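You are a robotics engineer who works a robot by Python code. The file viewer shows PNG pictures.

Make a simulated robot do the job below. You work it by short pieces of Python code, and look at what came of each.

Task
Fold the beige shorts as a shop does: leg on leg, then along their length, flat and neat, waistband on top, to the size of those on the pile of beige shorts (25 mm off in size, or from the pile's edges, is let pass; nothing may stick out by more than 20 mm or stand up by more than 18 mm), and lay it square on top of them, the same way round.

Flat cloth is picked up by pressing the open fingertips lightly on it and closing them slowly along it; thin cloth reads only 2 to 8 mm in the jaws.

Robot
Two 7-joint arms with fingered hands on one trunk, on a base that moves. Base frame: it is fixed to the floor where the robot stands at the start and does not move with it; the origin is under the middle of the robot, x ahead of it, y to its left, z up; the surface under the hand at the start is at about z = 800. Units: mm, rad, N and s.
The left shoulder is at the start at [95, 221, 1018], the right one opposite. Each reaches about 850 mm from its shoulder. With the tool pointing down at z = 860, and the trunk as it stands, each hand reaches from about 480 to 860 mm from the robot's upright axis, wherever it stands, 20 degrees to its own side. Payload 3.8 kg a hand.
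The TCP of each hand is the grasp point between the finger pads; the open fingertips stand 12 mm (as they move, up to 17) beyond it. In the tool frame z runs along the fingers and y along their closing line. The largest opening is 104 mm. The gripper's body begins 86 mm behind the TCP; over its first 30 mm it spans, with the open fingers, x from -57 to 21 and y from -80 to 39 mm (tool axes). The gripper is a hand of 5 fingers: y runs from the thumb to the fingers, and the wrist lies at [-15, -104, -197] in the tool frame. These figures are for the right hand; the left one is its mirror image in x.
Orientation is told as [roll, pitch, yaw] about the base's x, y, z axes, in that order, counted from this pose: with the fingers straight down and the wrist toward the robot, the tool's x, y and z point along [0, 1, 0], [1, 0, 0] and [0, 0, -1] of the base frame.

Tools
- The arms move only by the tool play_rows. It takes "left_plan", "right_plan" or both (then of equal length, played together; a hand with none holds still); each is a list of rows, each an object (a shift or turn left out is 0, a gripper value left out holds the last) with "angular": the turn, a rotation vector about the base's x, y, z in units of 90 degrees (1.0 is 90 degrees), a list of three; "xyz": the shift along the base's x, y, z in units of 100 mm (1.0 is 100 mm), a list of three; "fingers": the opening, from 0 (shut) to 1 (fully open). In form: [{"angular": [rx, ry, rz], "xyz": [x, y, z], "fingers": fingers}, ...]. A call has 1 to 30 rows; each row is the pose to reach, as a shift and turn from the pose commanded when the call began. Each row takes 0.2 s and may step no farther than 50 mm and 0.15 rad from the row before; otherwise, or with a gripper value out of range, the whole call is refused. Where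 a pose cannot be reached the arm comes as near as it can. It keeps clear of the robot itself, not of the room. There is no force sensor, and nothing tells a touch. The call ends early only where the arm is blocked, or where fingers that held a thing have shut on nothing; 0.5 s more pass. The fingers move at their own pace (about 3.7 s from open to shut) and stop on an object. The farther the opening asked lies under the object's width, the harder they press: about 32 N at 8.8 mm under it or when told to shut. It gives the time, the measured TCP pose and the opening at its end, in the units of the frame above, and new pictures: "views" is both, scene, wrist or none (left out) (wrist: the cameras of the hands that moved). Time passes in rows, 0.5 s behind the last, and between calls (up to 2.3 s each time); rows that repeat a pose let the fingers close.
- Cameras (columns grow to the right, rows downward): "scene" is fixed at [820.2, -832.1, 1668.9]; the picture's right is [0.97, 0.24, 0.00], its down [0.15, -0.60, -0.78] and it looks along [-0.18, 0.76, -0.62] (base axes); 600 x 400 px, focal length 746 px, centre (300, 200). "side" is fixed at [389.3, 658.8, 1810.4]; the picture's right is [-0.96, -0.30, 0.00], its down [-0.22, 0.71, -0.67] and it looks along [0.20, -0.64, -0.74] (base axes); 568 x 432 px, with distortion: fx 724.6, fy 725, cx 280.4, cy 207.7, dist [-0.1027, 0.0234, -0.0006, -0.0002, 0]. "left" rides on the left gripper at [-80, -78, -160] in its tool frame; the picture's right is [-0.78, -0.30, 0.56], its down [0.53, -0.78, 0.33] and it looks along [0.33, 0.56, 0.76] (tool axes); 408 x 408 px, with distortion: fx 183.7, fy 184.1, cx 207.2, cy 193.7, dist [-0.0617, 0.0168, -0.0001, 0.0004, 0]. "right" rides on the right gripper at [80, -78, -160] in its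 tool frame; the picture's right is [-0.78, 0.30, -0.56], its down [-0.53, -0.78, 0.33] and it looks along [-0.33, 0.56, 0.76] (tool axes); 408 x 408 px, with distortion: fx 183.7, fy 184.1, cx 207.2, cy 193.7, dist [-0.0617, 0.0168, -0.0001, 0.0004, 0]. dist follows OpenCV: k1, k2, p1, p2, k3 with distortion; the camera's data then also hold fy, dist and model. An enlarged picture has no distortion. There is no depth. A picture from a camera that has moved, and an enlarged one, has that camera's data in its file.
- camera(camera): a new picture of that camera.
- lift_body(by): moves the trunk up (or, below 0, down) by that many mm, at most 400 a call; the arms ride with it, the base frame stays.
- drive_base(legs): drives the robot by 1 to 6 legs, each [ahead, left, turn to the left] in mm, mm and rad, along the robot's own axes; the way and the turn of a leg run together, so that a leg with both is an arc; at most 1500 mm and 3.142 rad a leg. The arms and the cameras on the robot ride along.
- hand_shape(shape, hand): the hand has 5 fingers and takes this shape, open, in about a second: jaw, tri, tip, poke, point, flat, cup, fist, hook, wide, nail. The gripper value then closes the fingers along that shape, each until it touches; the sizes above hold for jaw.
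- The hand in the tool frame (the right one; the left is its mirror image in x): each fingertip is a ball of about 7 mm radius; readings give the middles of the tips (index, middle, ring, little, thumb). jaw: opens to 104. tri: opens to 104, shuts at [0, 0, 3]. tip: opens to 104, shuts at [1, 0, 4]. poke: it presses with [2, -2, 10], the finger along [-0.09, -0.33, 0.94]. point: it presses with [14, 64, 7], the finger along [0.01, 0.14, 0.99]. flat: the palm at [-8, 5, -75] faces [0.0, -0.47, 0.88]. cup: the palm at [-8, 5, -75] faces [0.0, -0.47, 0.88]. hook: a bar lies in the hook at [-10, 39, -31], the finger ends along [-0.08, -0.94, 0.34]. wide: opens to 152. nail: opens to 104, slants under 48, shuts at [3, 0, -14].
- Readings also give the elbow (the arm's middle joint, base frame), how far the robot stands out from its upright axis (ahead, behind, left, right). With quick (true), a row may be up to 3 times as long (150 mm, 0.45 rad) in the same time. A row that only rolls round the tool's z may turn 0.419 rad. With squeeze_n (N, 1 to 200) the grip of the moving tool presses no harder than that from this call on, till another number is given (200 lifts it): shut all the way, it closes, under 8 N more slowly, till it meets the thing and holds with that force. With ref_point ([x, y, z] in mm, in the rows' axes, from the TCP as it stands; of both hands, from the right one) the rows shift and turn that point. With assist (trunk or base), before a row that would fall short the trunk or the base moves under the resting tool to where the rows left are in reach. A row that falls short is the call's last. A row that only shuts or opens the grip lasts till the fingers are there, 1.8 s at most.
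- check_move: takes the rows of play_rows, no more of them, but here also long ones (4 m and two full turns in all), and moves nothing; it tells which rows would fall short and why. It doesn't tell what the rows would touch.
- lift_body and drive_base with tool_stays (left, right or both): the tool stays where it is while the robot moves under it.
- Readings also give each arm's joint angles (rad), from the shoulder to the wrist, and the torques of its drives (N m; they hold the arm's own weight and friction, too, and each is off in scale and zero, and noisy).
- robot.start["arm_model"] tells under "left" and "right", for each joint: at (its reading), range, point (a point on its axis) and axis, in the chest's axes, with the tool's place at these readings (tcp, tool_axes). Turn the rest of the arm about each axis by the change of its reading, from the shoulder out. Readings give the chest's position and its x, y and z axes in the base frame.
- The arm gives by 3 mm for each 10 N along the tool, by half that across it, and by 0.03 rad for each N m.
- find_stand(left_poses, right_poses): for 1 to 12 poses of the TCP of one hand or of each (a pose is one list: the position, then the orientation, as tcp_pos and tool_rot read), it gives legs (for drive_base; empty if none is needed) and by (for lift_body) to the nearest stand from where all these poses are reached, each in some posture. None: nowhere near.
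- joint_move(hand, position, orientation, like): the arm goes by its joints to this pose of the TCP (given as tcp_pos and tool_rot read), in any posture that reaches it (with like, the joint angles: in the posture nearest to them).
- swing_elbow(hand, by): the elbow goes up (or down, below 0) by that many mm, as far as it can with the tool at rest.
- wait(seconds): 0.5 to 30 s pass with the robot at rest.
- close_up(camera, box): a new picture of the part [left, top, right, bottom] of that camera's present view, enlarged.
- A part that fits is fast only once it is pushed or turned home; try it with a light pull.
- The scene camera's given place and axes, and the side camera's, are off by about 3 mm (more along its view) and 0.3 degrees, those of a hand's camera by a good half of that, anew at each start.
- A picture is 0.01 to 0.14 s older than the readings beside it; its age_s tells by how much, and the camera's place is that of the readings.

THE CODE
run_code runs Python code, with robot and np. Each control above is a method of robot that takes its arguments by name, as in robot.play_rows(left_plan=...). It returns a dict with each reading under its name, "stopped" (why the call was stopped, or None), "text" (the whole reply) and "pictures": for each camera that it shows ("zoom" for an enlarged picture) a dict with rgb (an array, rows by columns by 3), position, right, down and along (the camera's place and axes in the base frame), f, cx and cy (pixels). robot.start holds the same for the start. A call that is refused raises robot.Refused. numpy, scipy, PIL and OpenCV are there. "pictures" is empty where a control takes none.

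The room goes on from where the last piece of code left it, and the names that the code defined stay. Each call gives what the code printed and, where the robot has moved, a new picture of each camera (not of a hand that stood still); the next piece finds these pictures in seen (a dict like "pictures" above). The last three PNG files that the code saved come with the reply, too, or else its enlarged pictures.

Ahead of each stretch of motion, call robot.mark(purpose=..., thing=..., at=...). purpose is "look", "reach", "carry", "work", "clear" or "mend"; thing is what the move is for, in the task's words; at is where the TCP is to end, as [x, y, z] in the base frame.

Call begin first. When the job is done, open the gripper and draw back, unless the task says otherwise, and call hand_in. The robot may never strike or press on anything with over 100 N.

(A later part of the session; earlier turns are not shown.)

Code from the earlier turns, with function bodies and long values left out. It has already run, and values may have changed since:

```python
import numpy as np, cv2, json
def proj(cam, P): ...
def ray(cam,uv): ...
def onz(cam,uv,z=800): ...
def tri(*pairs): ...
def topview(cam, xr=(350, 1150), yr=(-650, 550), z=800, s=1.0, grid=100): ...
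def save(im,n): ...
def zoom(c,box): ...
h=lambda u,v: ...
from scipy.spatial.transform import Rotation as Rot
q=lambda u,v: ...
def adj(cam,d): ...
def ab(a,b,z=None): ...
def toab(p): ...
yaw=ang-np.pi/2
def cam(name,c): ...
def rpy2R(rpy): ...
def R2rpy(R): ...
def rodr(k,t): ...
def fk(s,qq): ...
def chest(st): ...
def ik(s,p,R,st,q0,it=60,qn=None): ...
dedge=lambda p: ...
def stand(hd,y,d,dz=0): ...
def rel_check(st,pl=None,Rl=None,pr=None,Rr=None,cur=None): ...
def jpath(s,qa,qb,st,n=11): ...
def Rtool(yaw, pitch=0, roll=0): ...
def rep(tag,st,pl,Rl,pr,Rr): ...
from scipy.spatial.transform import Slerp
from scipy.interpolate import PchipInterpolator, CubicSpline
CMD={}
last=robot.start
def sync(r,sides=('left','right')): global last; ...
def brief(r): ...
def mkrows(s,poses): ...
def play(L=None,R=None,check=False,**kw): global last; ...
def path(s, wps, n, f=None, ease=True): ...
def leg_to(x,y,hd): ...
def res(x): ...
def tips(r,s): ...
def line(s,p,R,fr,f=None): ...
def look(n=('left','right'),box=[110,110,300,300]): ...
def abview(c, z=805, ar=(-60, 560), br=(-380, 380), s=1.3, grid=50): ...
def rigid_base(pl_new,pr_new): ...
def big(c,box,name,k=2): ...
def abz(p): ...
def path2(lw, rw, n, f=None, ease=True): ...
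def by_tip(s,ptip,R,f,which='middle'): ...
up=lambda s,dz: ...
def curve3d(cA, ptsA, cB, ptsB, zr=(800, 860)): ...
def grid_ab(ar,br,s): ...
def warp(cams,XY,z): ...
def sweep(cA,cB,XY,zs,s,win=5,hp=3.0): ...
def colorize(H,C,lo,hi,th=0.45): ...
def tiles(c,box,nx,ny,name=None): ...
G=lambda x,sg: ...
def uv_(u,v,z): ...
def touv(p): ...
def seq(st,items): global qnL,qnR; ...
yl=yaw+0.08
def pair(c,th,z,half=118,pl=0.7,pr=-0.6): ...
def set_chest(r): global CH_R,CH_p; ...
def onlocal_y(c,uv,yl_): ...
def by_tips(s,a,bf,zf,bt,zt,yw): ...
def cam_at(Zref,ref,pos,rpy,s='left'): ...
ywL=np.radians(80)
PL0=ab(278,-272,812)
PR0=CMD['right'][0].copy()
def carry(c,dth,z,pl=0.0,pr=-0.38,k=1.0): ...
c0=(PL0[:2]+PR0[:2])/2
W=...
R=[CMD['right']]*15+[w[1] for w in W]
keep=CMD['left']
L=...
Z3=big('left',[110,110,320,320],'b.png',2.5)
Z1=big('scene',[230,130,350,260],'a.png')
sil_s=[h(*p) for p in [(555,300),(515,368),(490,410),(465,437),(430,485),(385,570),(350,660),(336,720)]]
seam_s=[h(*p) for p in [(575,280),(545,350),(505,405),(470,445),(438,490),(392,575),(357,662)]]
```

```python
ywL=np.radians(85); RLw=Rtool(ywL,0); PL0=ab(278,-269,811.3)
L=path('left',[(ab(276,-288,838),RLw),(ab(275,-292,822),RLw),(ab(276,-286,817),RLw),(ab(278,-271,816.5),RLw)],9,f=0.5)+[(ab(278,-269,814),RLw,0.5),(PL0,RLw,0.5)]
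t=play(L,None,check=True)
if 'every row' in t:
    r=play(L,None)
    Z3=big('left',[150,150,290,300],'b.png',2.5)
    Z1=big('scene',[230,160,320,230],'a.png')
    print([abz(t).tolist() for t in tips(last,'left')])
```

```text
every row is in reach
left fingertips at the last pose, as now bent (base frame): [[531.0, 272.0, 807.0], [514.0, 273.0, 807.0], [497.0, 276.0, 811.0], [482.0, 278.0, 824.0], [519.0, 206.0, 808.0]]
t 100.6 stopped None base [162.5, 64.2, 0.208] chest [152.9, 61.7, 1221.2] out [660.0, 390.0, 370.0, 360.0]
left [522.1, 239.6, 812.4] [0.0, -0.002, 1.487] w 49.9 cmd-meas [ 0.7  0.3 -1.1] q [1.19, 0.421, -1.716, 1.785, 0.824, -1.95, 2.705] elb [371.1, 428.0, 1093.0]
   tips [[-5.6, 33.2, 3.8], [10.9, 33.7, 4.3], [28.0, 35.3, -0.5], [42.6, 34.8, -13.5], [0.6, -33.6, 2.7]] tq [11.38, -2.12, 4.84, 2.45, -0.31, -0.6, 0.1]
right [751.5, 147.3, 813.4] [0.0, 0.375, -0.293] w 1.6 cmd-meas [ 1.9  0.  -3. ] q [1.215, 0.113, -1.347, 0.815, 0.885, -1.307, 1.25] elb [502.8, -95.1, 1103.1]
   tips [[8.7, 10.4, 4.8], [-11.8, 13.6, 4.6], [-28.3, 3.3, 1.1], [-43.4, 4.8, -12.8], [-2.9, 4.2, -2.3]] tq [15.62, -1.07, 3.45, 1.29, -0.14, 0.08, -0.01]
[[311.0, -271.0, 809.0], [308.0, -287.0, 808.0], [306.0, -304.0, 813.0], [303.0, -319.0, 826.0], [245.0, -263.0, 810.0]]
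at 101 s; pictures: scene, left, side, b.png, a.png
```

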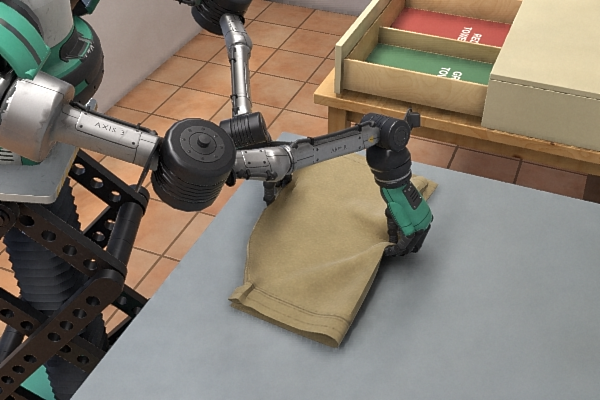

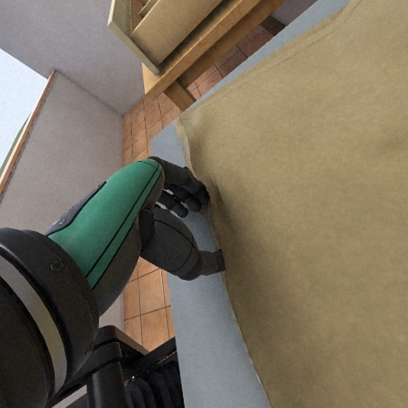

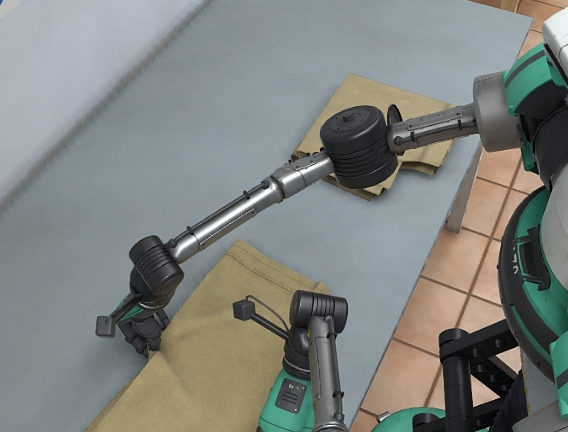

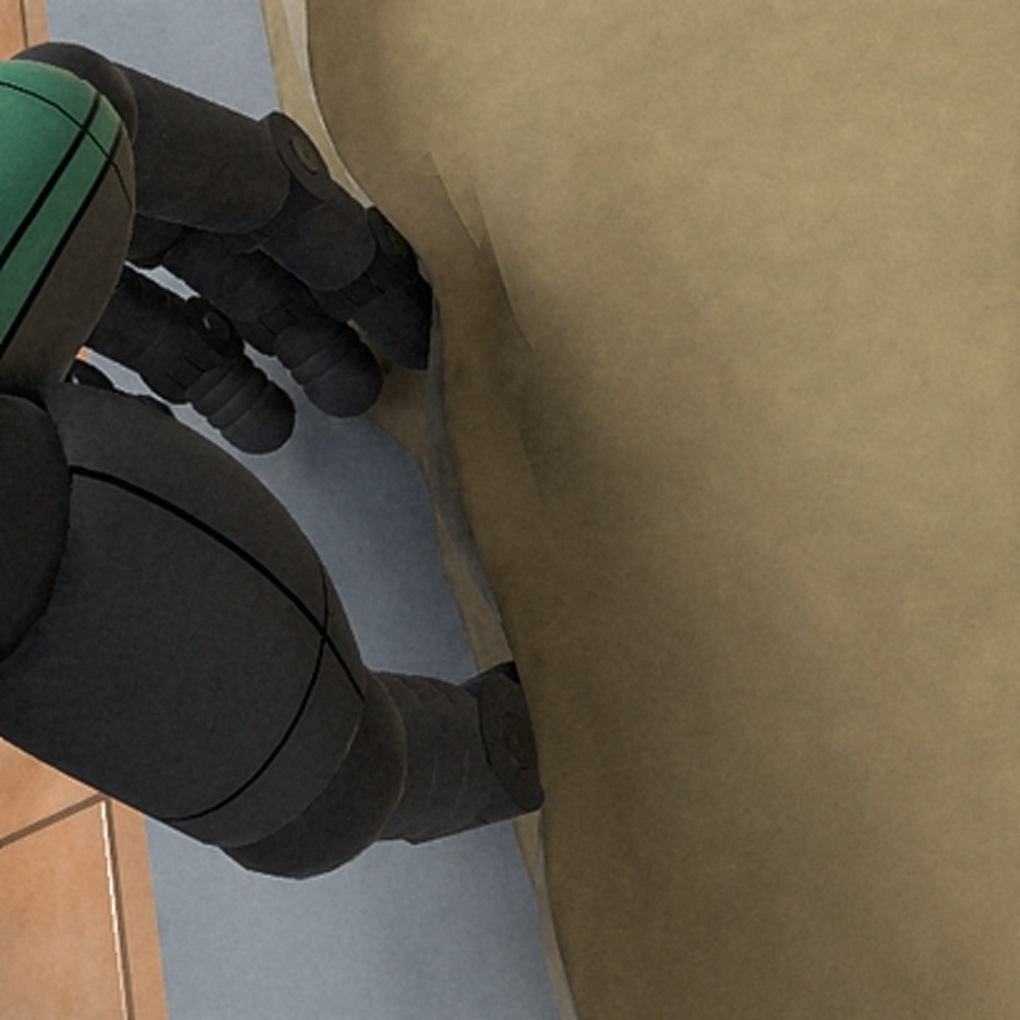

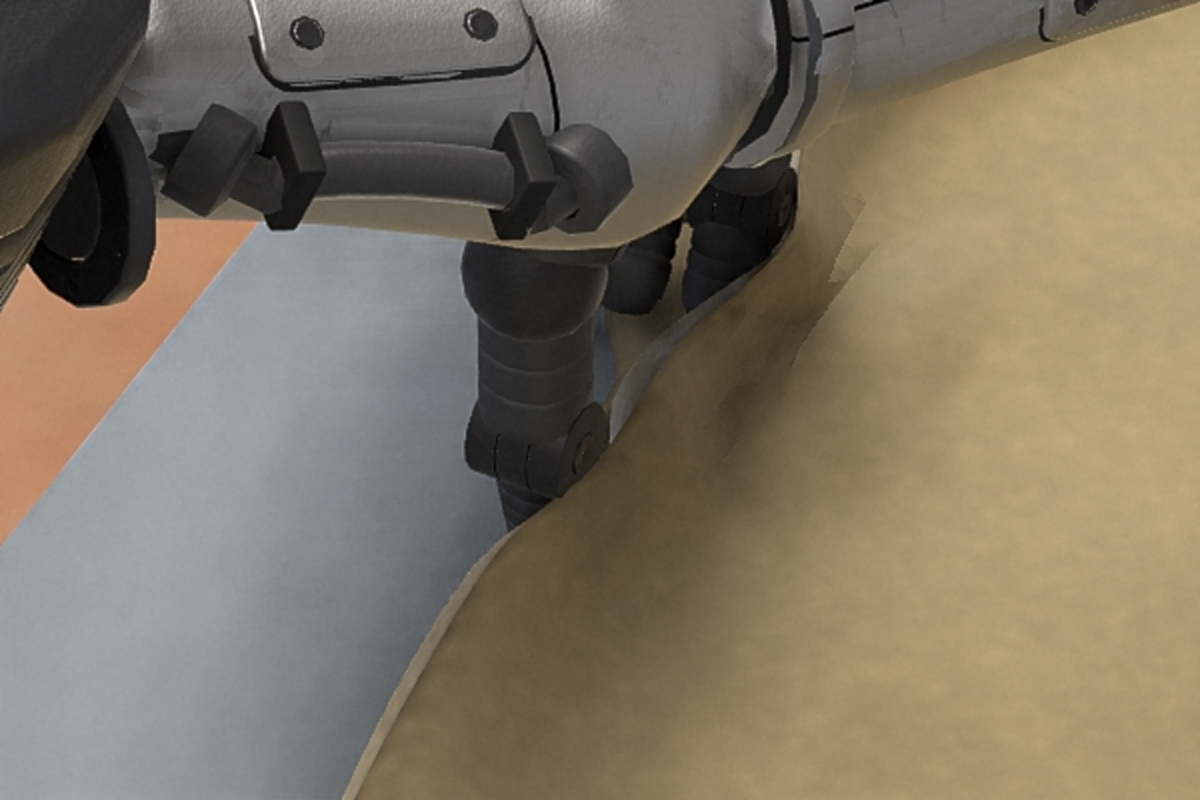

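```python
RLw=Rtool(ywL,0.02); PL0=ab(278,-269,809)
fs=[0.5,0.5,0.46,0.42,0.38,0.34,0.30,0.26,0.22,0.18,0.14,0.10,0.05,0,0,0]
r=play([(PL0,RLw,f_) for f_ in fs],None)
Z3=big('left',[150,150,290,300],'b.png',2.5)
Z1=big('scene',[220,120,450,360],'a.png')
print([abz(t).tolist() for t in tips(last,'left')])
```

```text
t 104.6 stopped None base [162.4, 64.2, 0.208] chest [152.5, 61.6, 1221.1] out [660.0, 390.0, 370.0, 360.0]
left [521.2, 239.1, 811.8] [-0.007, -0.024, 1.487] w 4.4 cmd-meas [ 1.6  0.8 -2.8] q [1.189, 0.407, -1.724, 1.778, 0.812, -1.965, 2.716] elb [373.1, 423.8, 1092.0]
   tips [[-4.4, 12.4, 4.4], [10.3, 6.5, 2.2], [28.5, 5.8, 0.4], [42.9, 7.7, -12.9], [-1.5, 8.6, -2.7]] tq [10.28, -1.72, 4.42, 1.8, -0.09, 0.25, 0.02]
right [751.3, 147.3, 813.5] [0.002, 0.375, -0.293] w 1.6 cmd-meas [ 2.1  0.  -3.1] q [1.215, 0.112, -1.347, 0.815, 0.885, -1.306, 1.25] elb [502.8, -95.1, 1103.1]
   tips [[8.7, 10.4, 4.8], [-11.8, 13.6, 4.6], [-28.3, 3.3, 1.1], [-43.4, 4.8, -12.8], [-2.9, 4.2, -2.3]] tq [15.66, -1.2, 3.44, 1.53, -0.01, -0.1, -0.02]
[[290.0, -269.0, 808.0], [281.0, -282.0, 810.0], [277.0, -299.0, 811.0], [275.0, -314.0, 825.0], [285.0, -271.0, 815.0]]
at 105 s; pictures: scene, left, side, b.png, a.png
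```

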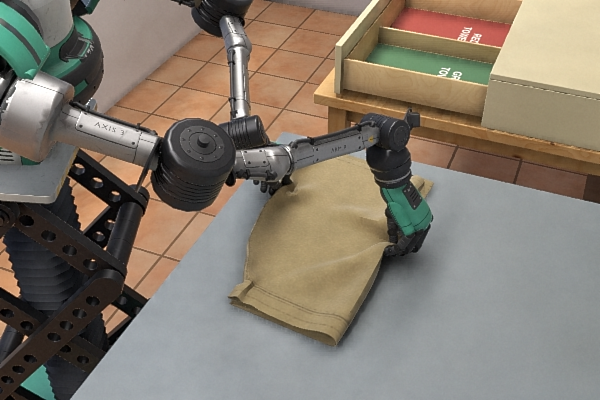

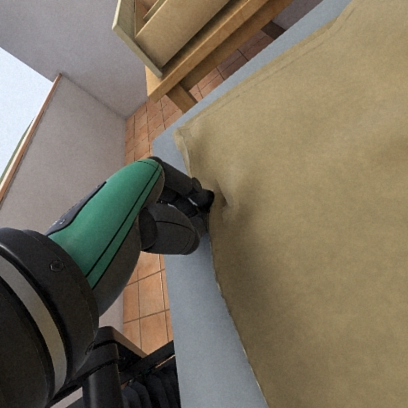

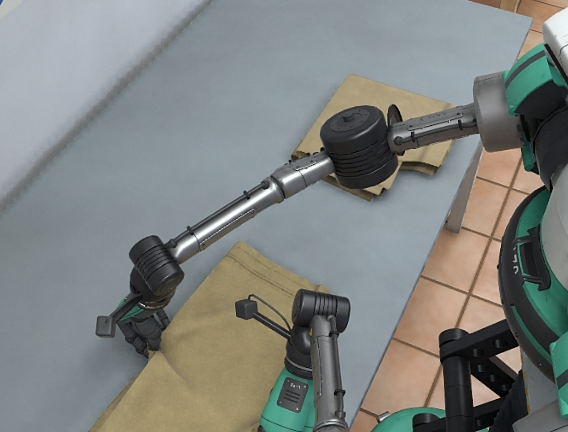

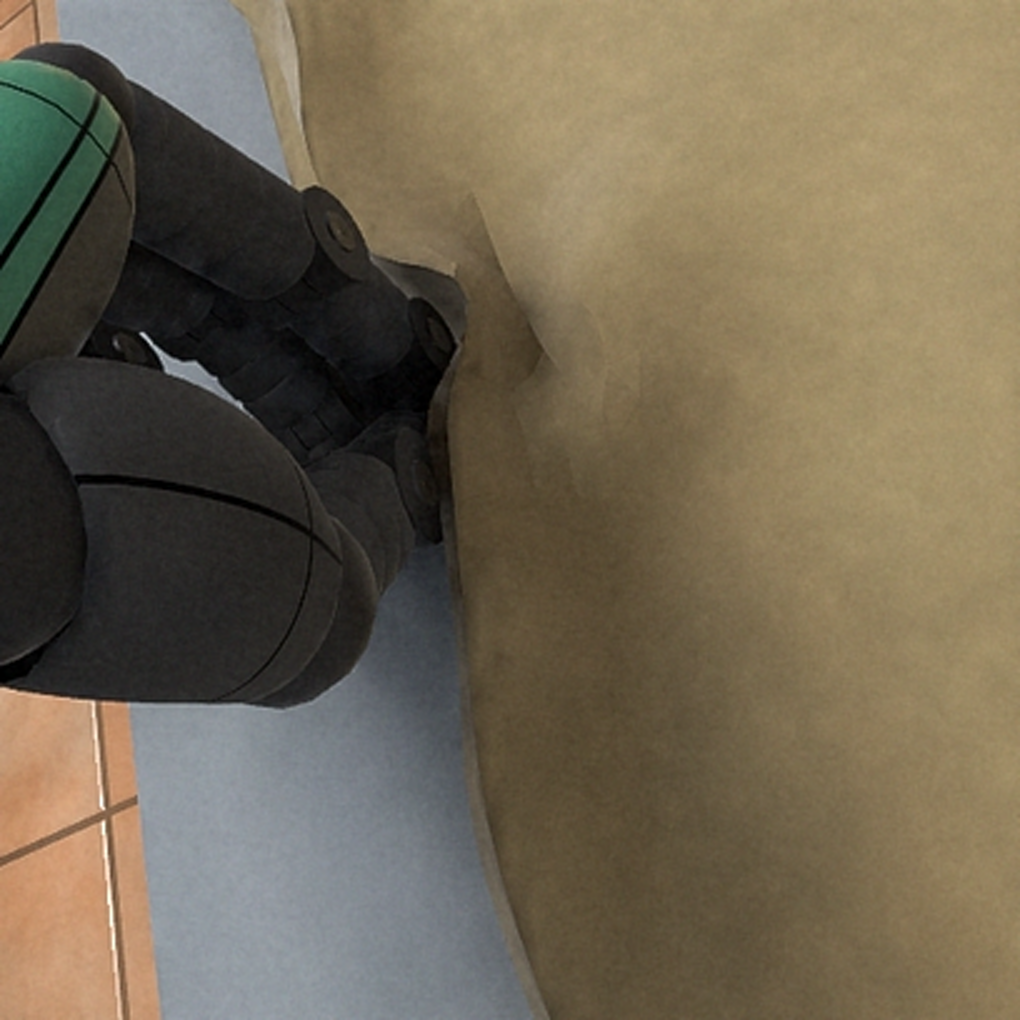

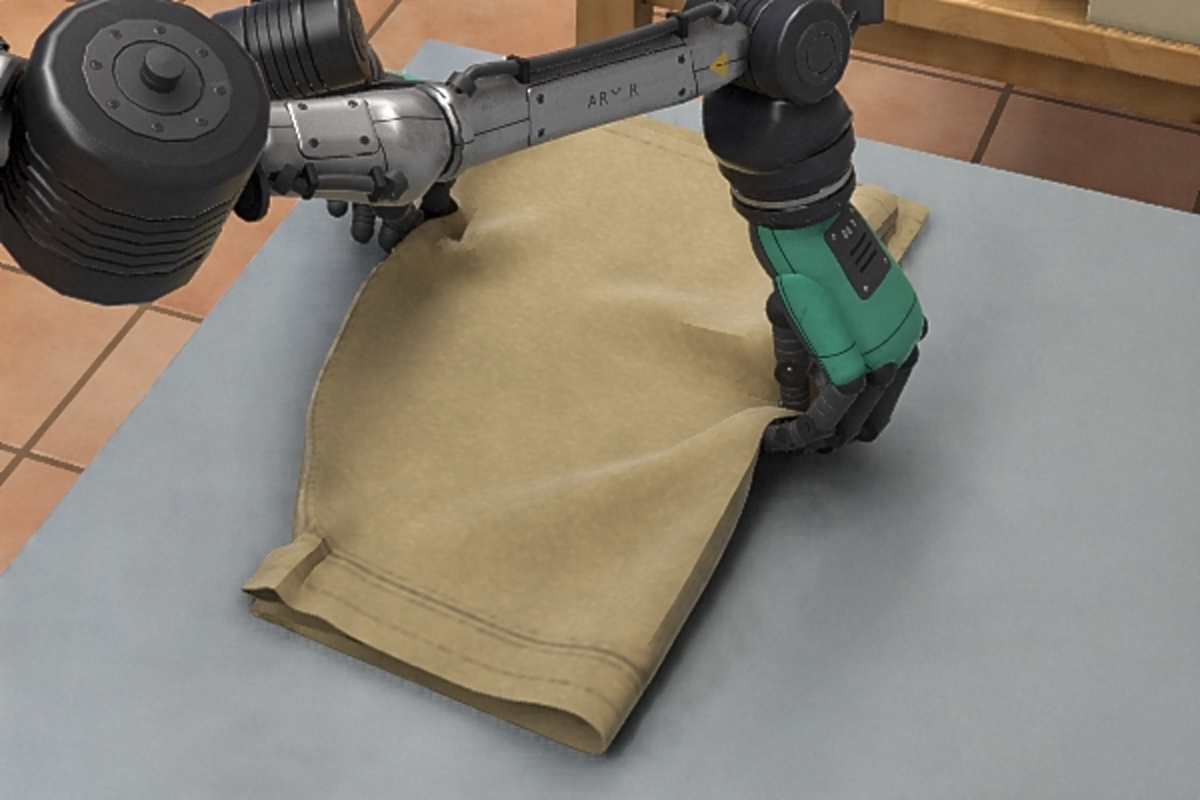

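```python
robot.mark(purpose='work',thing='beige shorts: lift at the fold line so they fold along their length',at=[float(v) for v in ab(278,-269,1110)])
PR0=CMD['right'][0].copy(); RR0=CMD['right'][1]
fr=[0.06,0.2,0.4,0.62,0.82,0.95,1]
L=line('left',ab(276,-267,872),RLw,fr,f=0); R=line('right',np.r_[PR0[:2],872],RR0,fr,f=0)
r=play(L,R)
Z3=big('left',[150,130,330,330],'b.png',2.5)
Z1=big('scene',[220,110,450,360],'a.png')
Z5=big('right',[0,60,300,408],'c.png',2.5)
```

```text
STOPPED time: 106.6
left_tcp_pos: [523.1, 236.9, 867.9]
left_tool_rot: [-0.005, -0.021, 1.489]
left_gripper_width: 0.0
left_shape: jaw
left_fingertips: [[-6.9, 7.4, 6.2], [11.1, 1.9, 3.1], [28.3, 2.8, -0.8], [43.5, 5.2, -11.4], [0.1, 0.5, 2.8]]
left_joint angles: [1.354, 0.422, -1.742, 1.88, 0.988, -2.009, 2.765]
left_joint torques: [13.33, -2.04, 5.74, 2.08, -0.2, -0.83, 0.1]
left_elbow: [388.0, 432.1, 1134.0]
right_tcp_pos: [751.6, 146.9, 868.8]
right_tool_rot: [0.002, 0.377, -0.293]
right_gripper_width: 1.4
right_shape: jaw
right_fingertips: [[8.7, 10.4, 4.8], [-12.5, 12.8, 6.4], [-26.6, 4.0, 0.5], [-43.4, 4.8, -12.8], [-3.9, 3.3, -1.7]]
right_joint angles: [1.276, 0.178, -1.309, 0.965, 0.909, -1.433, 1.278]
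right_joint torques: [20.8, -0.18, 5.92, 2.71, -0.29, 0.06, 0.07]
right_elbow: [513.0, -112.9, 1119.7]
left joints allow a turn about the tool's z of: [2.269, -0.175]
right joints allow a turn about the tool's z of: [0.524, -1.571]
trunk travel left (down, up): [-292.0, 164.0]
robot x, y, heading: [162.5, 64.2, 0.208]
stands out: [660.0, 390.0, 370.0, 360.0]
chest position: [153.9, 62.0, 1220.6]
chest axes: [[0.9758, 0.2061, -0.0727], [-0.2066, 0.9784, -0.0001], [0.0711, 0.0152, 0.9974]]
stopped in row 6 (left hand): the held thing left the tool; the commanded pose is now the measured one
t 106.6 stopped stopped in row 6 (left hand): the held thing left the tool; the commanded pose is now the measured one base [162.5, 64.2, 0.208] chest [153.9, 62.0, 1220.6] out [660.0, 390.0, 370.0, 360.0]
left [523.1, 236.9, 867.9] [-0.005, -0.021, 1.489] w 0.0 cmd-meas [1.1 0.5 4.1] q [1.354, 0.422, -1.742, 1.88, 0.988, -2.009, 2.765] elb [388.0, 432.1, 1134.0]
   tips [[-6.9, 7.4, 6.2], [11.1, 1.9, 3.1], [28.3, 2.8, -0.8], [43.5, 5.2, -11.4], [0.1, 0.5, 2.8]] tq [13.33, -2.04, 5.74, 2.08, -0.2, -0.83, 0.1]
right [751.6, 146.9, 868.8] [0.002, 0.377, -0.293] w 1.4 cmd-meas [1.8 0.4 3.2] q [1.276, 0.178, -1.309, 0.965, 0.909, -1.433, 1.278] elb [513.0, -112.9, 1119.7]
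   tips [[8.7, 10.4, 4.8], [-12.5, 12.8, 6.4], [-26.6, 4.0, 0.5], [-43.4, 4.8, -12.8], [-3.9, 3.3, -1.7]] tq [20.8, -0.18, 5.92, 2.71, -0.29, 0.06, 0.07]
at 107 s; pictures: scene, right, left, side, b.png, a.png, c.png
```

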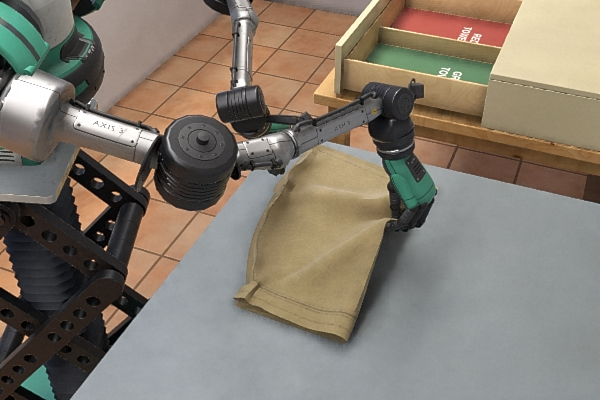

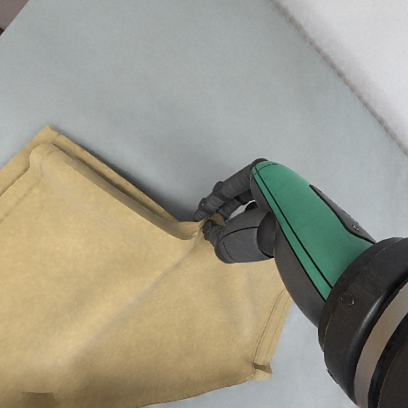

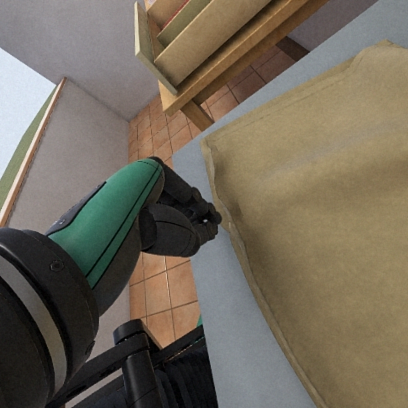

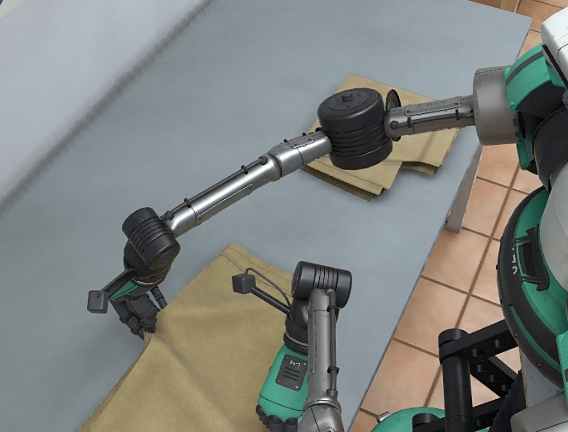

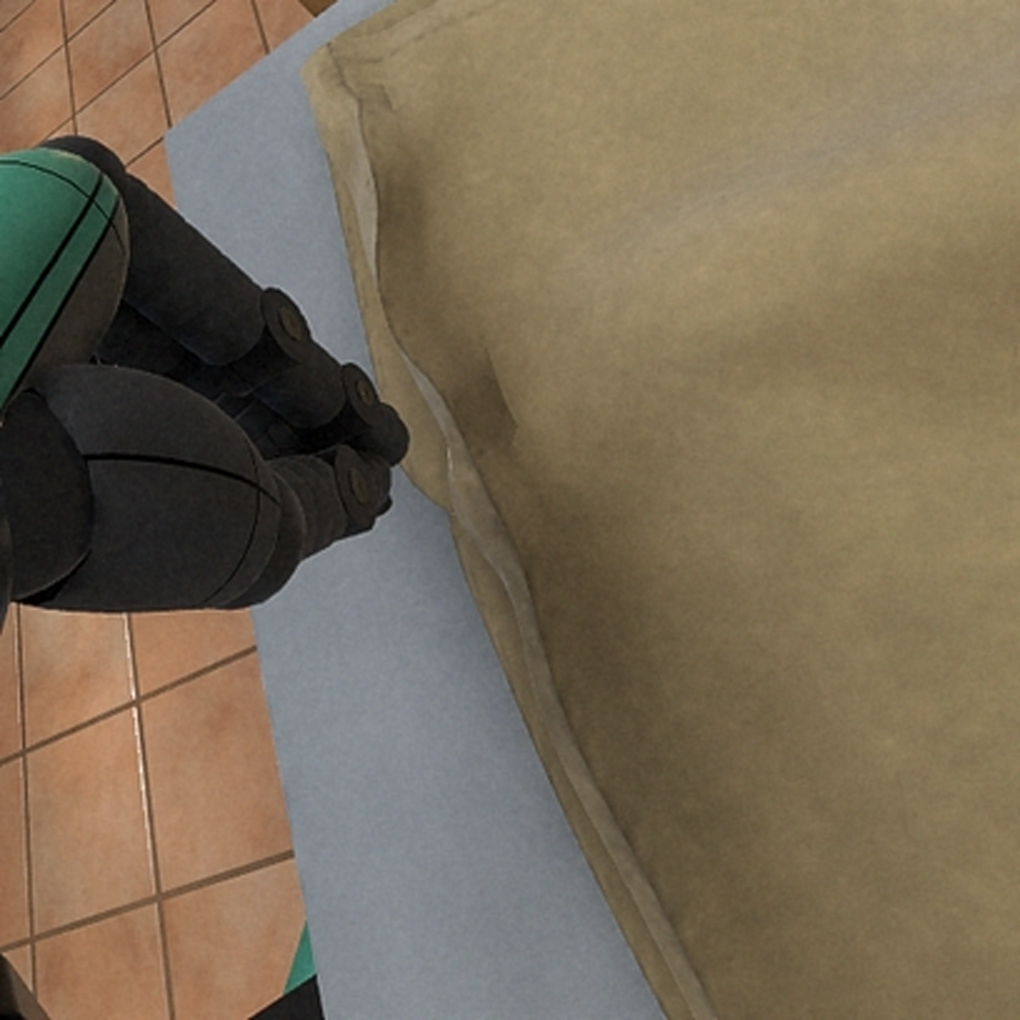

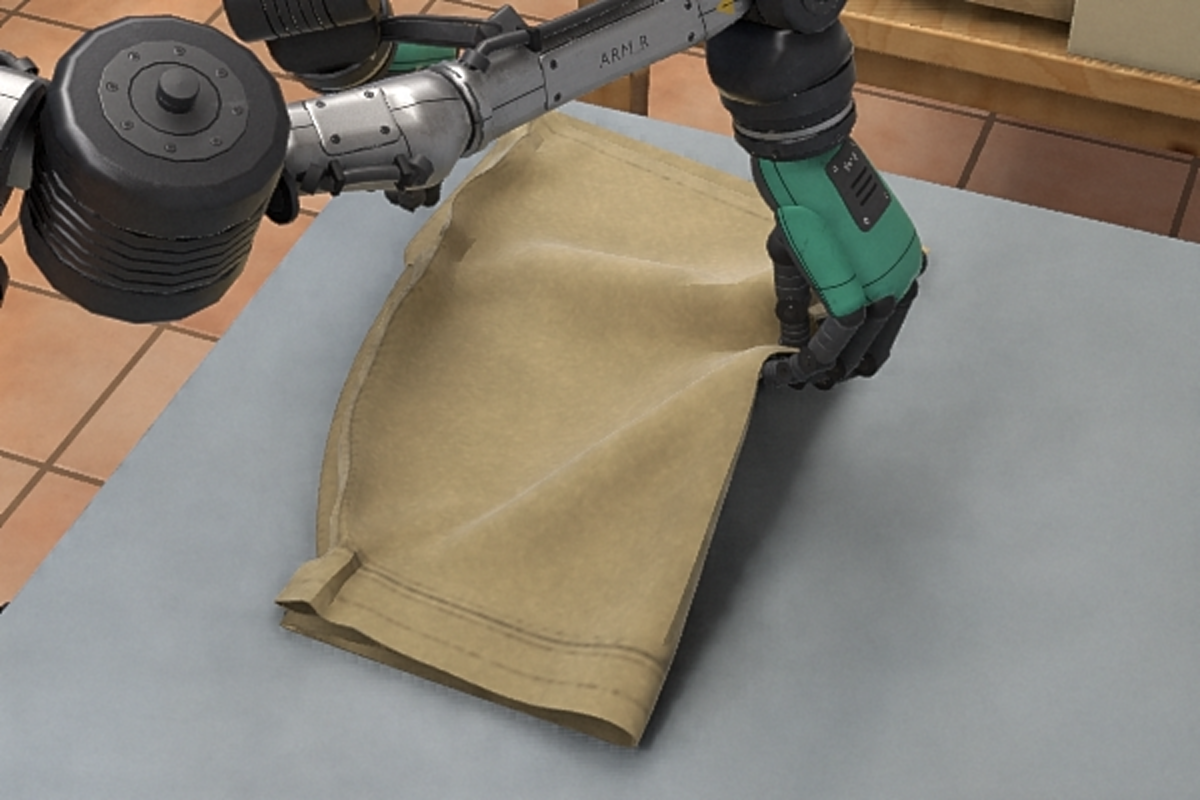

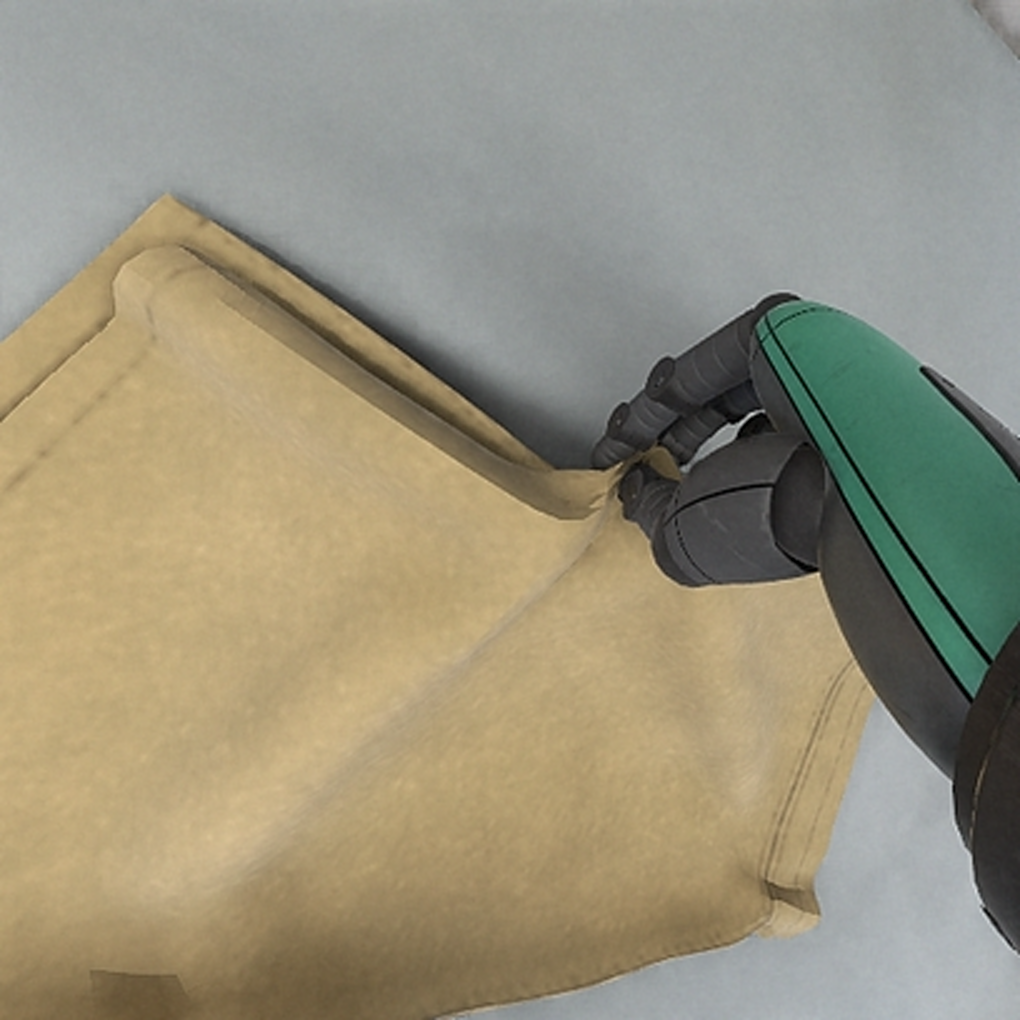

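```python
sync(last)
print('lower edge',[toab(onz(Z3,q(*p),803)).round(0).tolist() for p in [(330,165),(375,375),(412,478),(450,512),(490,630),(560,790),(660,1018)]])
print('top seam z822',[toab(onz(Z3,q(*p),822)).round(0).tolist() for p in [(378,280),(430,385),(465,450),(520,570),(560,715),(630,845),(712,1018)]])
print('scene lower',[toab(onz(cam('scene',Z1),h(*p),803)).round(0).tolist() for p in [(405,255),(408,268),(345,385),(320,490),(318,550),(282,625)]])
print(abz(CMD['left'][0]),abz(CMD['right'][0]))
```

```text
lower edge [[422.0, -300.0], [334.0, -295.0], [298.0, -288.0], [285.0, -278.0], [253.0, -272.0], [215.0, -262.0], [172.0, -251.0]]
top seam z822 [[354.0, -279.0], [315.0, -268.0], [294.0, -261.0], [261.0, -253.0], [229.0, -251.0], [203.0, -243.0], [175.0, -235.0]]
scene lower [[292.0, -286.0], [282.0, -278.0], [174.0, -252.0], [96.0, -217.0], [57.0, -193.0], [4.0, -180.0]]
[ 275. -268.  868.] [255. -23. 869.]
at 107 s; pictures: none, as the robot has not moved
```

```python
r1=robot.camera(camera='scene'); r2=robot.camera(camera='side'); r3=robot.camera(camera='left'); r4=robot.camera(camera='right')
from PIL import Image
Image.fromarray(r1['pictures']['scene']['rgb']).resize((1200,800),Image.LANCZOS).save('a.png')
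Image.fromarray(r2['pictures']['side']['rgb']).resize((1136,864),Image.LANCZOS).save('b.png')
Image.fromarray(np.hstack([r3['pictures']['left']['rgb'],r4['pictures']['right']['rgb']])).resize((1632,816),Image.LANCZOS).save('c.png')
print(last['text'])
```

```text
time: 106.6
left_tcp_pos: [523.1, 236.9, 867.9]
left_tool_rot: [-0.005, -0.021, 1.489]
left_gripper_width: 0.0
left_shape: jaw
left_fingertips: [[-6.9, 7.4, 6.2], [11.1, 1.9, 3.1], [28.3, 2.8, -0.8], [43.5, 5.2, -11.4], [0.1, 0.5, 2.8]]
left_joint angles: [1.354, 0.422, -1.742, 1.88, 0.988, -2.009, 2.765]
left_joint torques: [13.33, -2.04, 5.74, 2.08, -0.2, -0.83, 0.1]
left_elbow: [388.0, 432.1, 1134.0]
right_tcp_pos: [751.6, 146.9, 868.8]
right_tool_rot: [0.002, 0.377, -0.293]
right_gripper_width: 1.4
right_shape: jaw
right_fingertips: [[8.7, 10.4, 4.8], [-12.5, 12.8, 6.4], [-26.6, 4.0, 0.5], [-43.4, 4.8, -12.8], [-3.9, 3.3, -1.7]]
right_joint angles: [1.276, 0.178, -1.309, 0.965, 0.909, -1.433, 1.278]
right_joint torques: [20.8, -0.18, 5.92, 2.71, -0.29, 0.06, 0.07]
right_elbow: [513.0, -112.9, 1119.7]
left joints allow a turn about the tool's z of: [2.269, -0.175]
right joints allow a turn about the tool's z of: [0.524, -1.571]
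trunk travel left (down, up): [-292.0, 164.0]
robot x, y, heading: [162.5, 64.2, 0.208]
stands out: [660.0, 390.0, 370.0, 360.0]
chest position: [153.9, 62.0, 1220.6]
chest axes: [[0.9758, 0.2061, -0.0727], [-0.2066, 0.9784, -0.0001], [0.0711, 0.0152, 0.9974]]
stopped in row 6 (left hand): the held thing left the tool; the commanded pose is now the measured one
at 107 s; pictures: a.png, b.png, c.png
```

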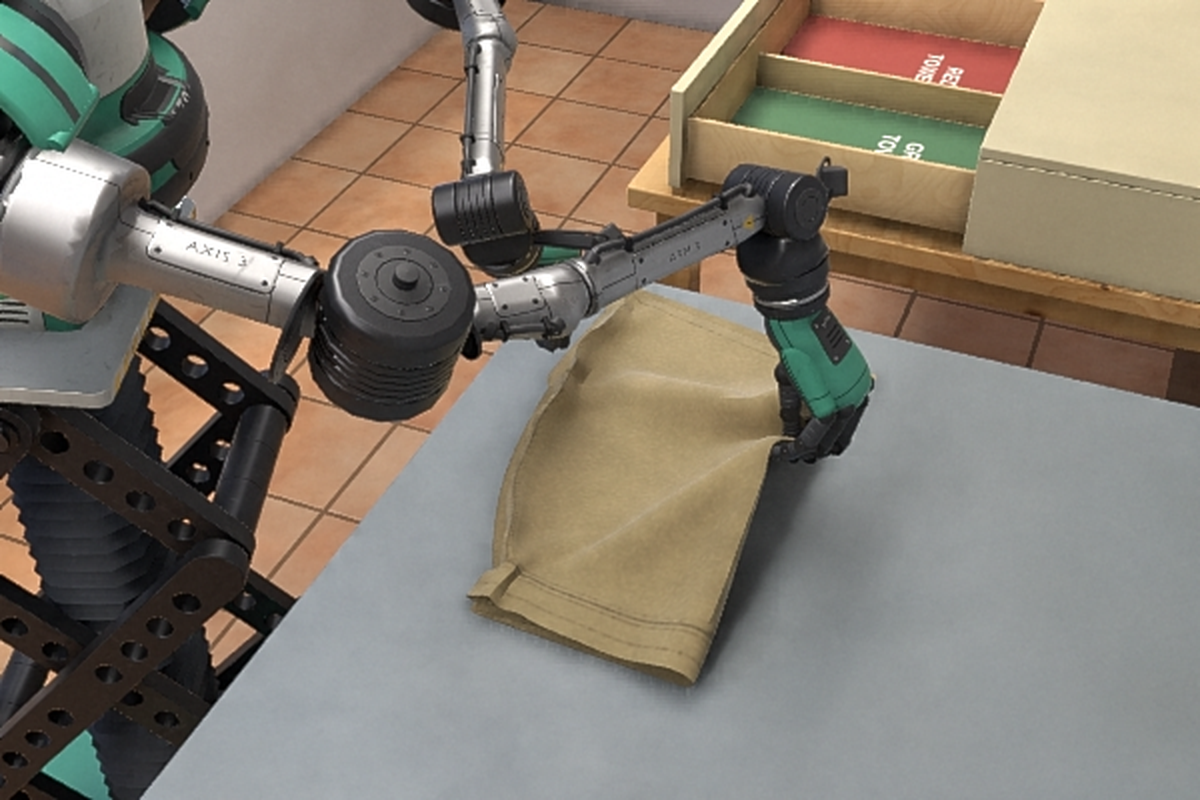

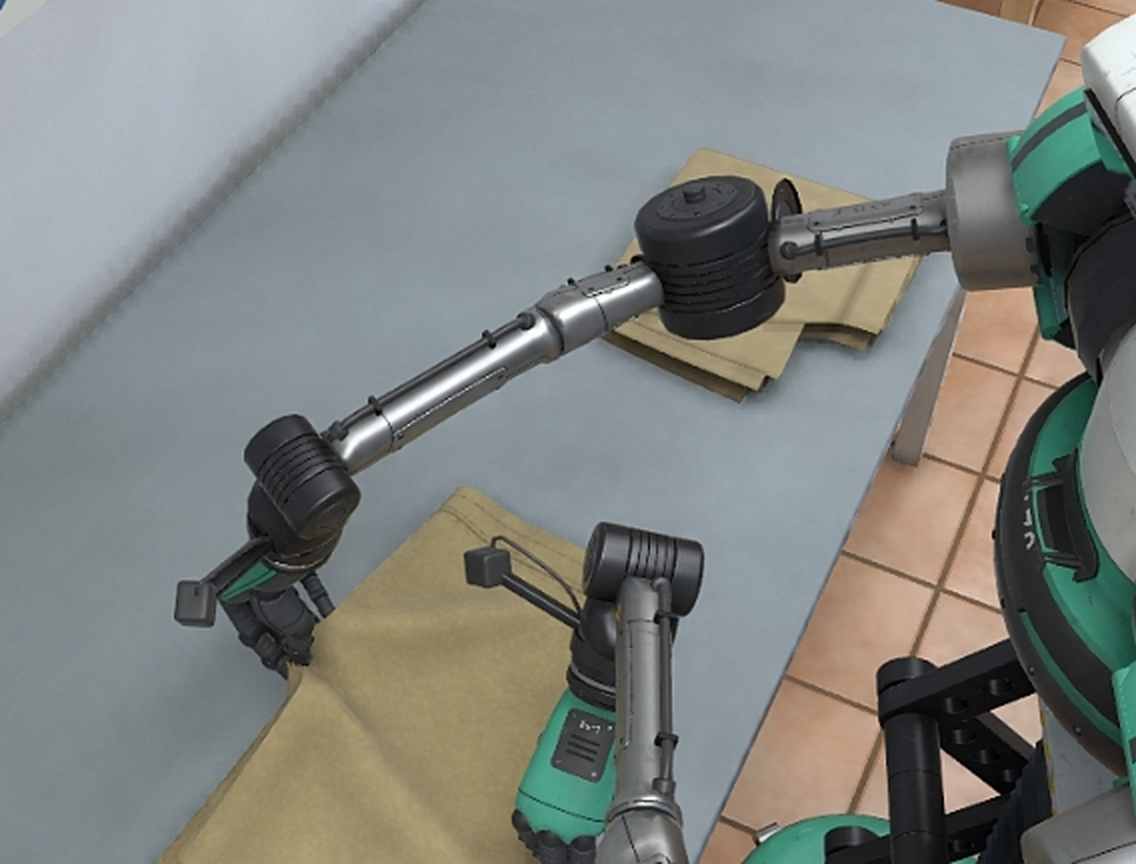

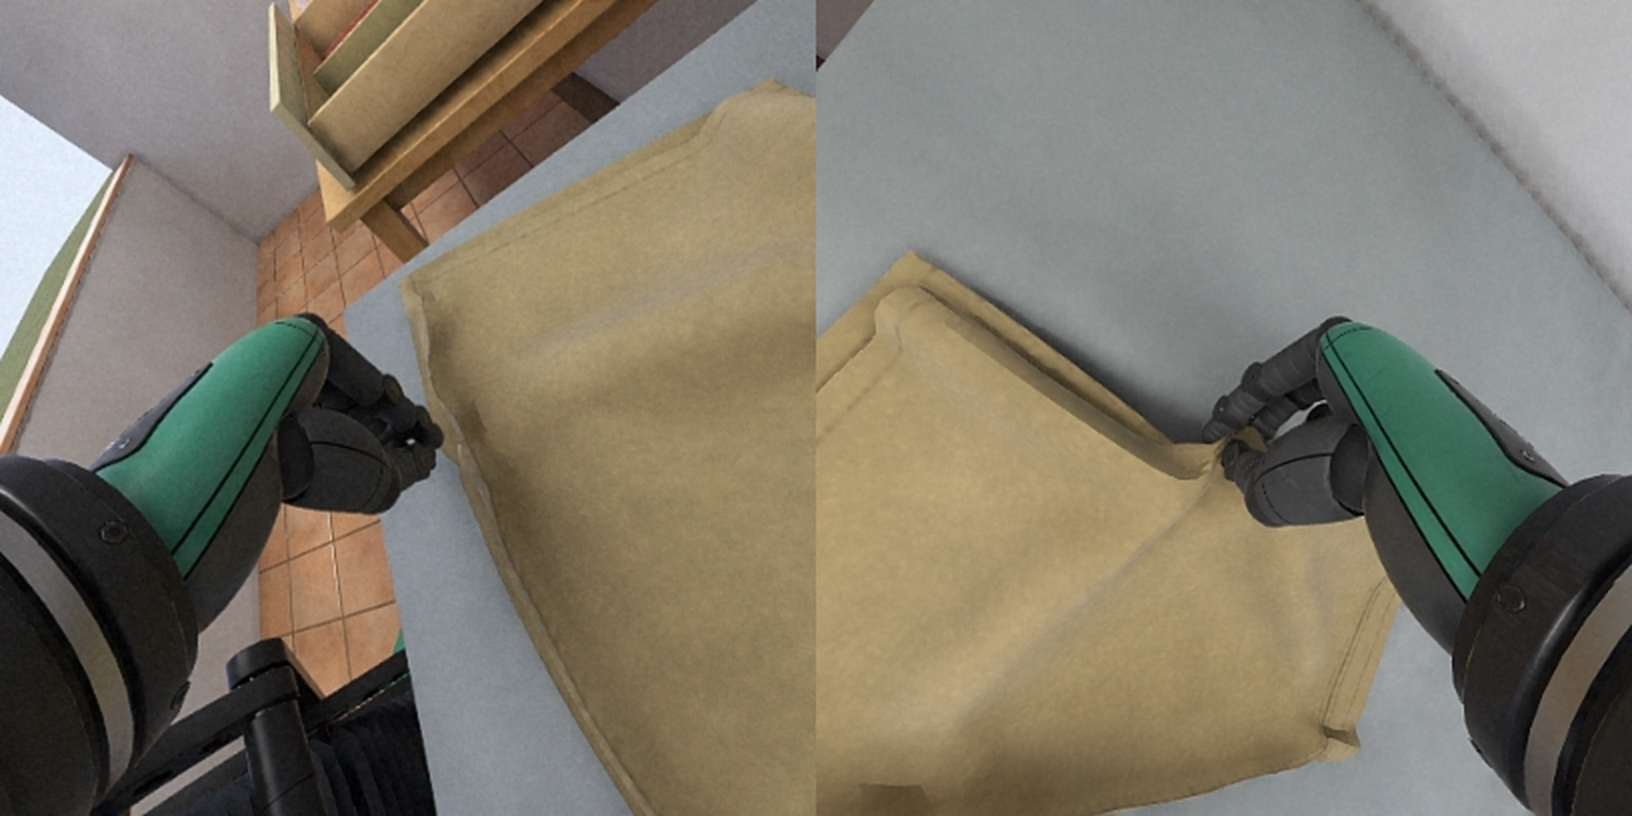

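```python
z1=big('left',[190,120,330,300],'a.png',k=2)
z2=big('scene',[220,130,340,320],'b.png',k=2)
```

```text
at 107 s; pictures: a.png, b.png
```

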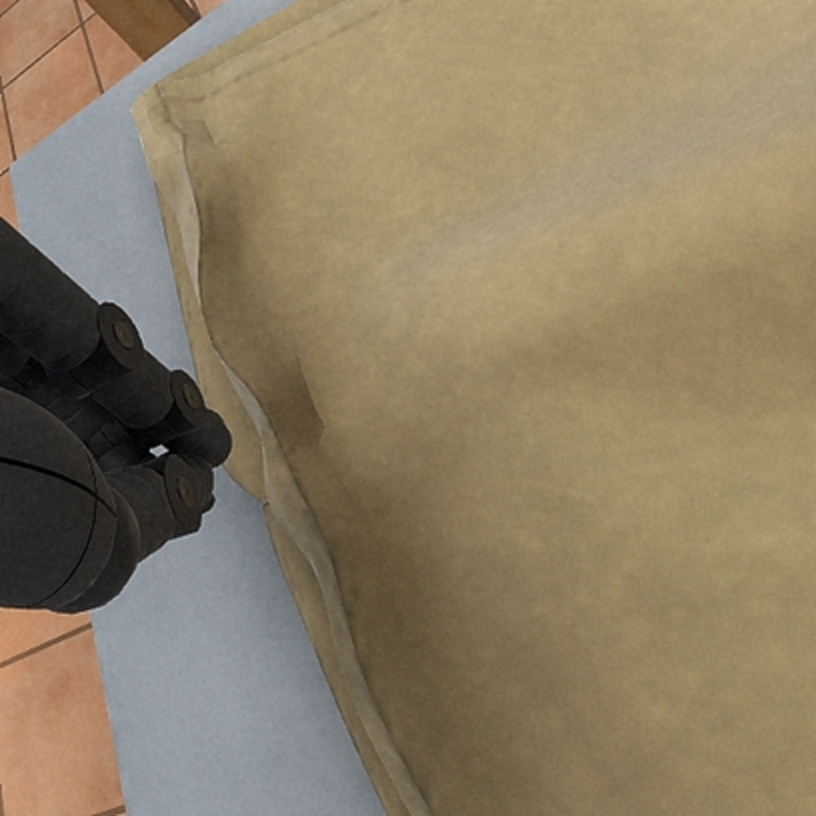

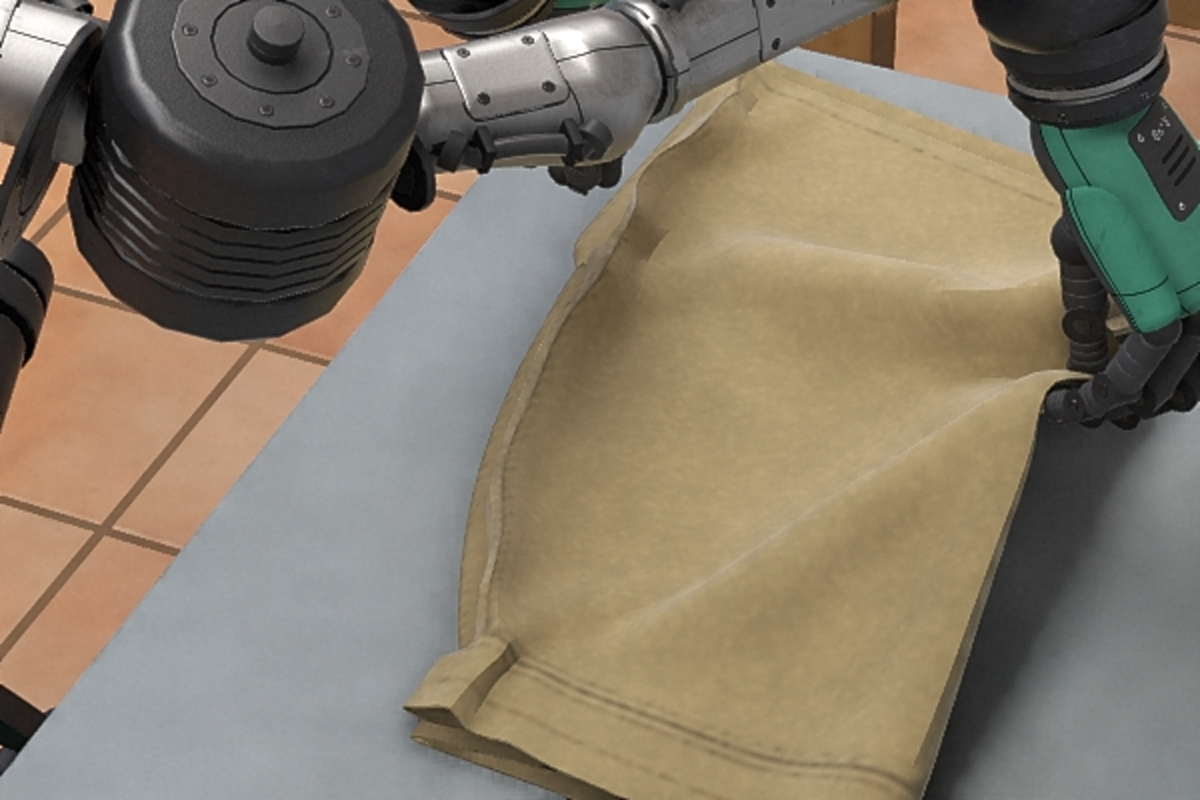

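```python
set_chest(last)
ywL=np.radians(88)
Rl=Rtool(ywL,0.025)
f0=0.8
rows=[]
W=[(ab(275,-274,866),0.0),(ab(275,-281,860),0),(ab(276,-286,851),0),(ab(276,-288,843),0),(ab(276,-288,836),0),(ab(276,-287,830),0),(ab(276,-285,825),0),(ab(276,-282,821),0),(ab(276,-278,818),0)]
sl=Slerp([0,1],Rot.from_matrix([CMD['left'][1],Rl]))
# the fingers need about 3 s to open to 0.8, so the hand sinks slowly meanwhile
tt=np.linspace(0,1,16)[1:]
Pw=np.array([CMD['left'][0]]+[w[0] for w in W]); uu=np.linspace(0,1,len(Pw))
PP=PchipInterpolator(uu,Pw)(tt**1.3)
rows=[(PP[i],sl(min(1,tt[i]*1.3)).as_matrix(),f0) for i in range(len(tt))]
rows+=[(ab(276,b,z),Rl,f0) for b,z in [(-273,816.5),(-267,816),(-261,816),(-257,816),(-256,815.5)]]
play(L=rows,check=True)
for r_ in rows: print(np.round(abz(r_[0]),1))
```

```text
every row is in reach
left fingertips at the last pose, as now bent (base frame): [[542.0, 240.0, 811.0], [523.0, 237.0, 812.0], [507.0, 239.0, 816.0], [492.0, 242.0, 828.0], [534.0, 233.0, 815.0]]
[ 275. -269.  868.]
[ 275. -272.  867.]
[ 275. -275.  866.]
[ 275. -278.  863.]
[ 275. -282.  859.]
[ 276. -285.  853.]
[ 276. -287.  848.]
[ 276. -288.  843.]
[ 276. -288.  838.]
[ 276. -288.  834.]
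[ 276. -287.  830.]
[ 276. -286.  826.]
[ 276. -284.  823.]
[ 276. -281.  820.]
[ 276. -278.  818.]
[ 276. -273.  816.]
[ 276. -267.  816.]
[ 276. -261.  816.]
[ 276. -257.  816.]
[ 276. -256.  816.]
at 107 s; pictures: scene, side
```

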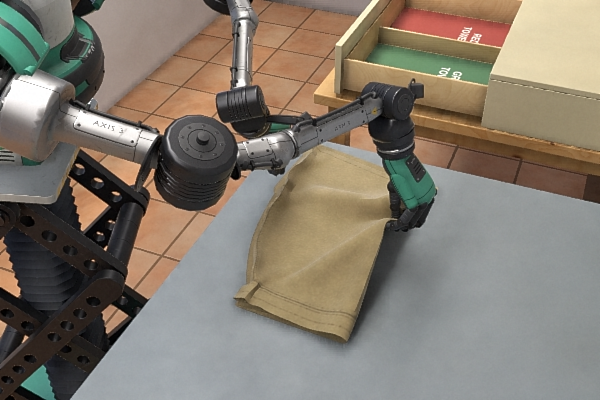

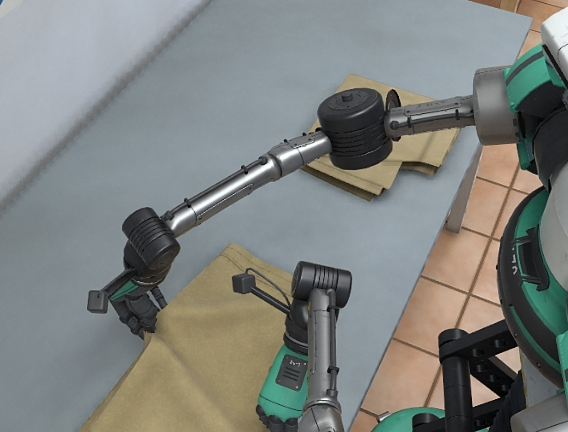

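```python
robot.mark(purpose='reach',thing='outer edge of the beige shorts',at=[float(x) for x in ab(276,-256,812)])
r=play(L=rows)
print(tips(last,'left'))
print([np.round(abz(t),1) for t in tips(last,'left')])
z1=big('left',[130,110,310,290],'a.png',k=2)
z2=big('scene',[220,130,340,250],'b.png',k=2)
```

```text
t 111.6 stopped None base [162.5, 64.2, 0.208] chest [154.2, 61.8, 1219.8] out [660.0, 390.0, 350.0, 360.0]
left [534.9, 234.3, 815.4] [-0.004, -0.021, 1.531] w 83.0 cmd-meas [-0.2 -0.1  0.1] q [1.365, 0.335, -1.878, 1.717, 1.016, -1.861, 2.813] elb [399.0, 410.0, 1129.8]
   tips [[-6.3, 48.6, 3.2], [10.9, 49.2, 4.8], [28.7, 49.3, 0.1], [41.9, 48.3, -14.2], [-0.8, -48.7, 2.8]] tq [13.04, -1.72, 5.54, 1.6, -0.36, -0.68, 0.11]
right [751.9, 146.8, 868.9] [0.002, 0.377, -0.293] w 1.4 cmd-meas [-0.3  0.1 -0.1] q [1.278, 0.18, -1.309, 0.967, 0.911, -1.436, 1.278] elb [514.1, -112.8, 1118.8]
   tips [[8.7, 10.4, 4.8], [-12.5, 12.8, 6.4], [-26.6, 4.0, 0.5], [-43.4, 4.8, -12.8], [-3.9, 3.3, -1.7]] tq [20.03, -0.75, 5.62, 2.45, -0.31, 0.14, 0.04]
[[543.14 282.67 813.25]
 [525.99 283.98 811.59]
 [508.18 284.7  816.22]
 [494.89 283.93 830.44]
 [533.78 185.68 811.58]]
[array([ 325., -262.,  813.]), array([ 321., -279.,  812.]), array([ 317., -296.,  816.]), array([ 312., -308.,  830.]), array([ 229., -243.,  812.])]
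at 112 s; pictures: scene, left, side, a.png, b.png
```

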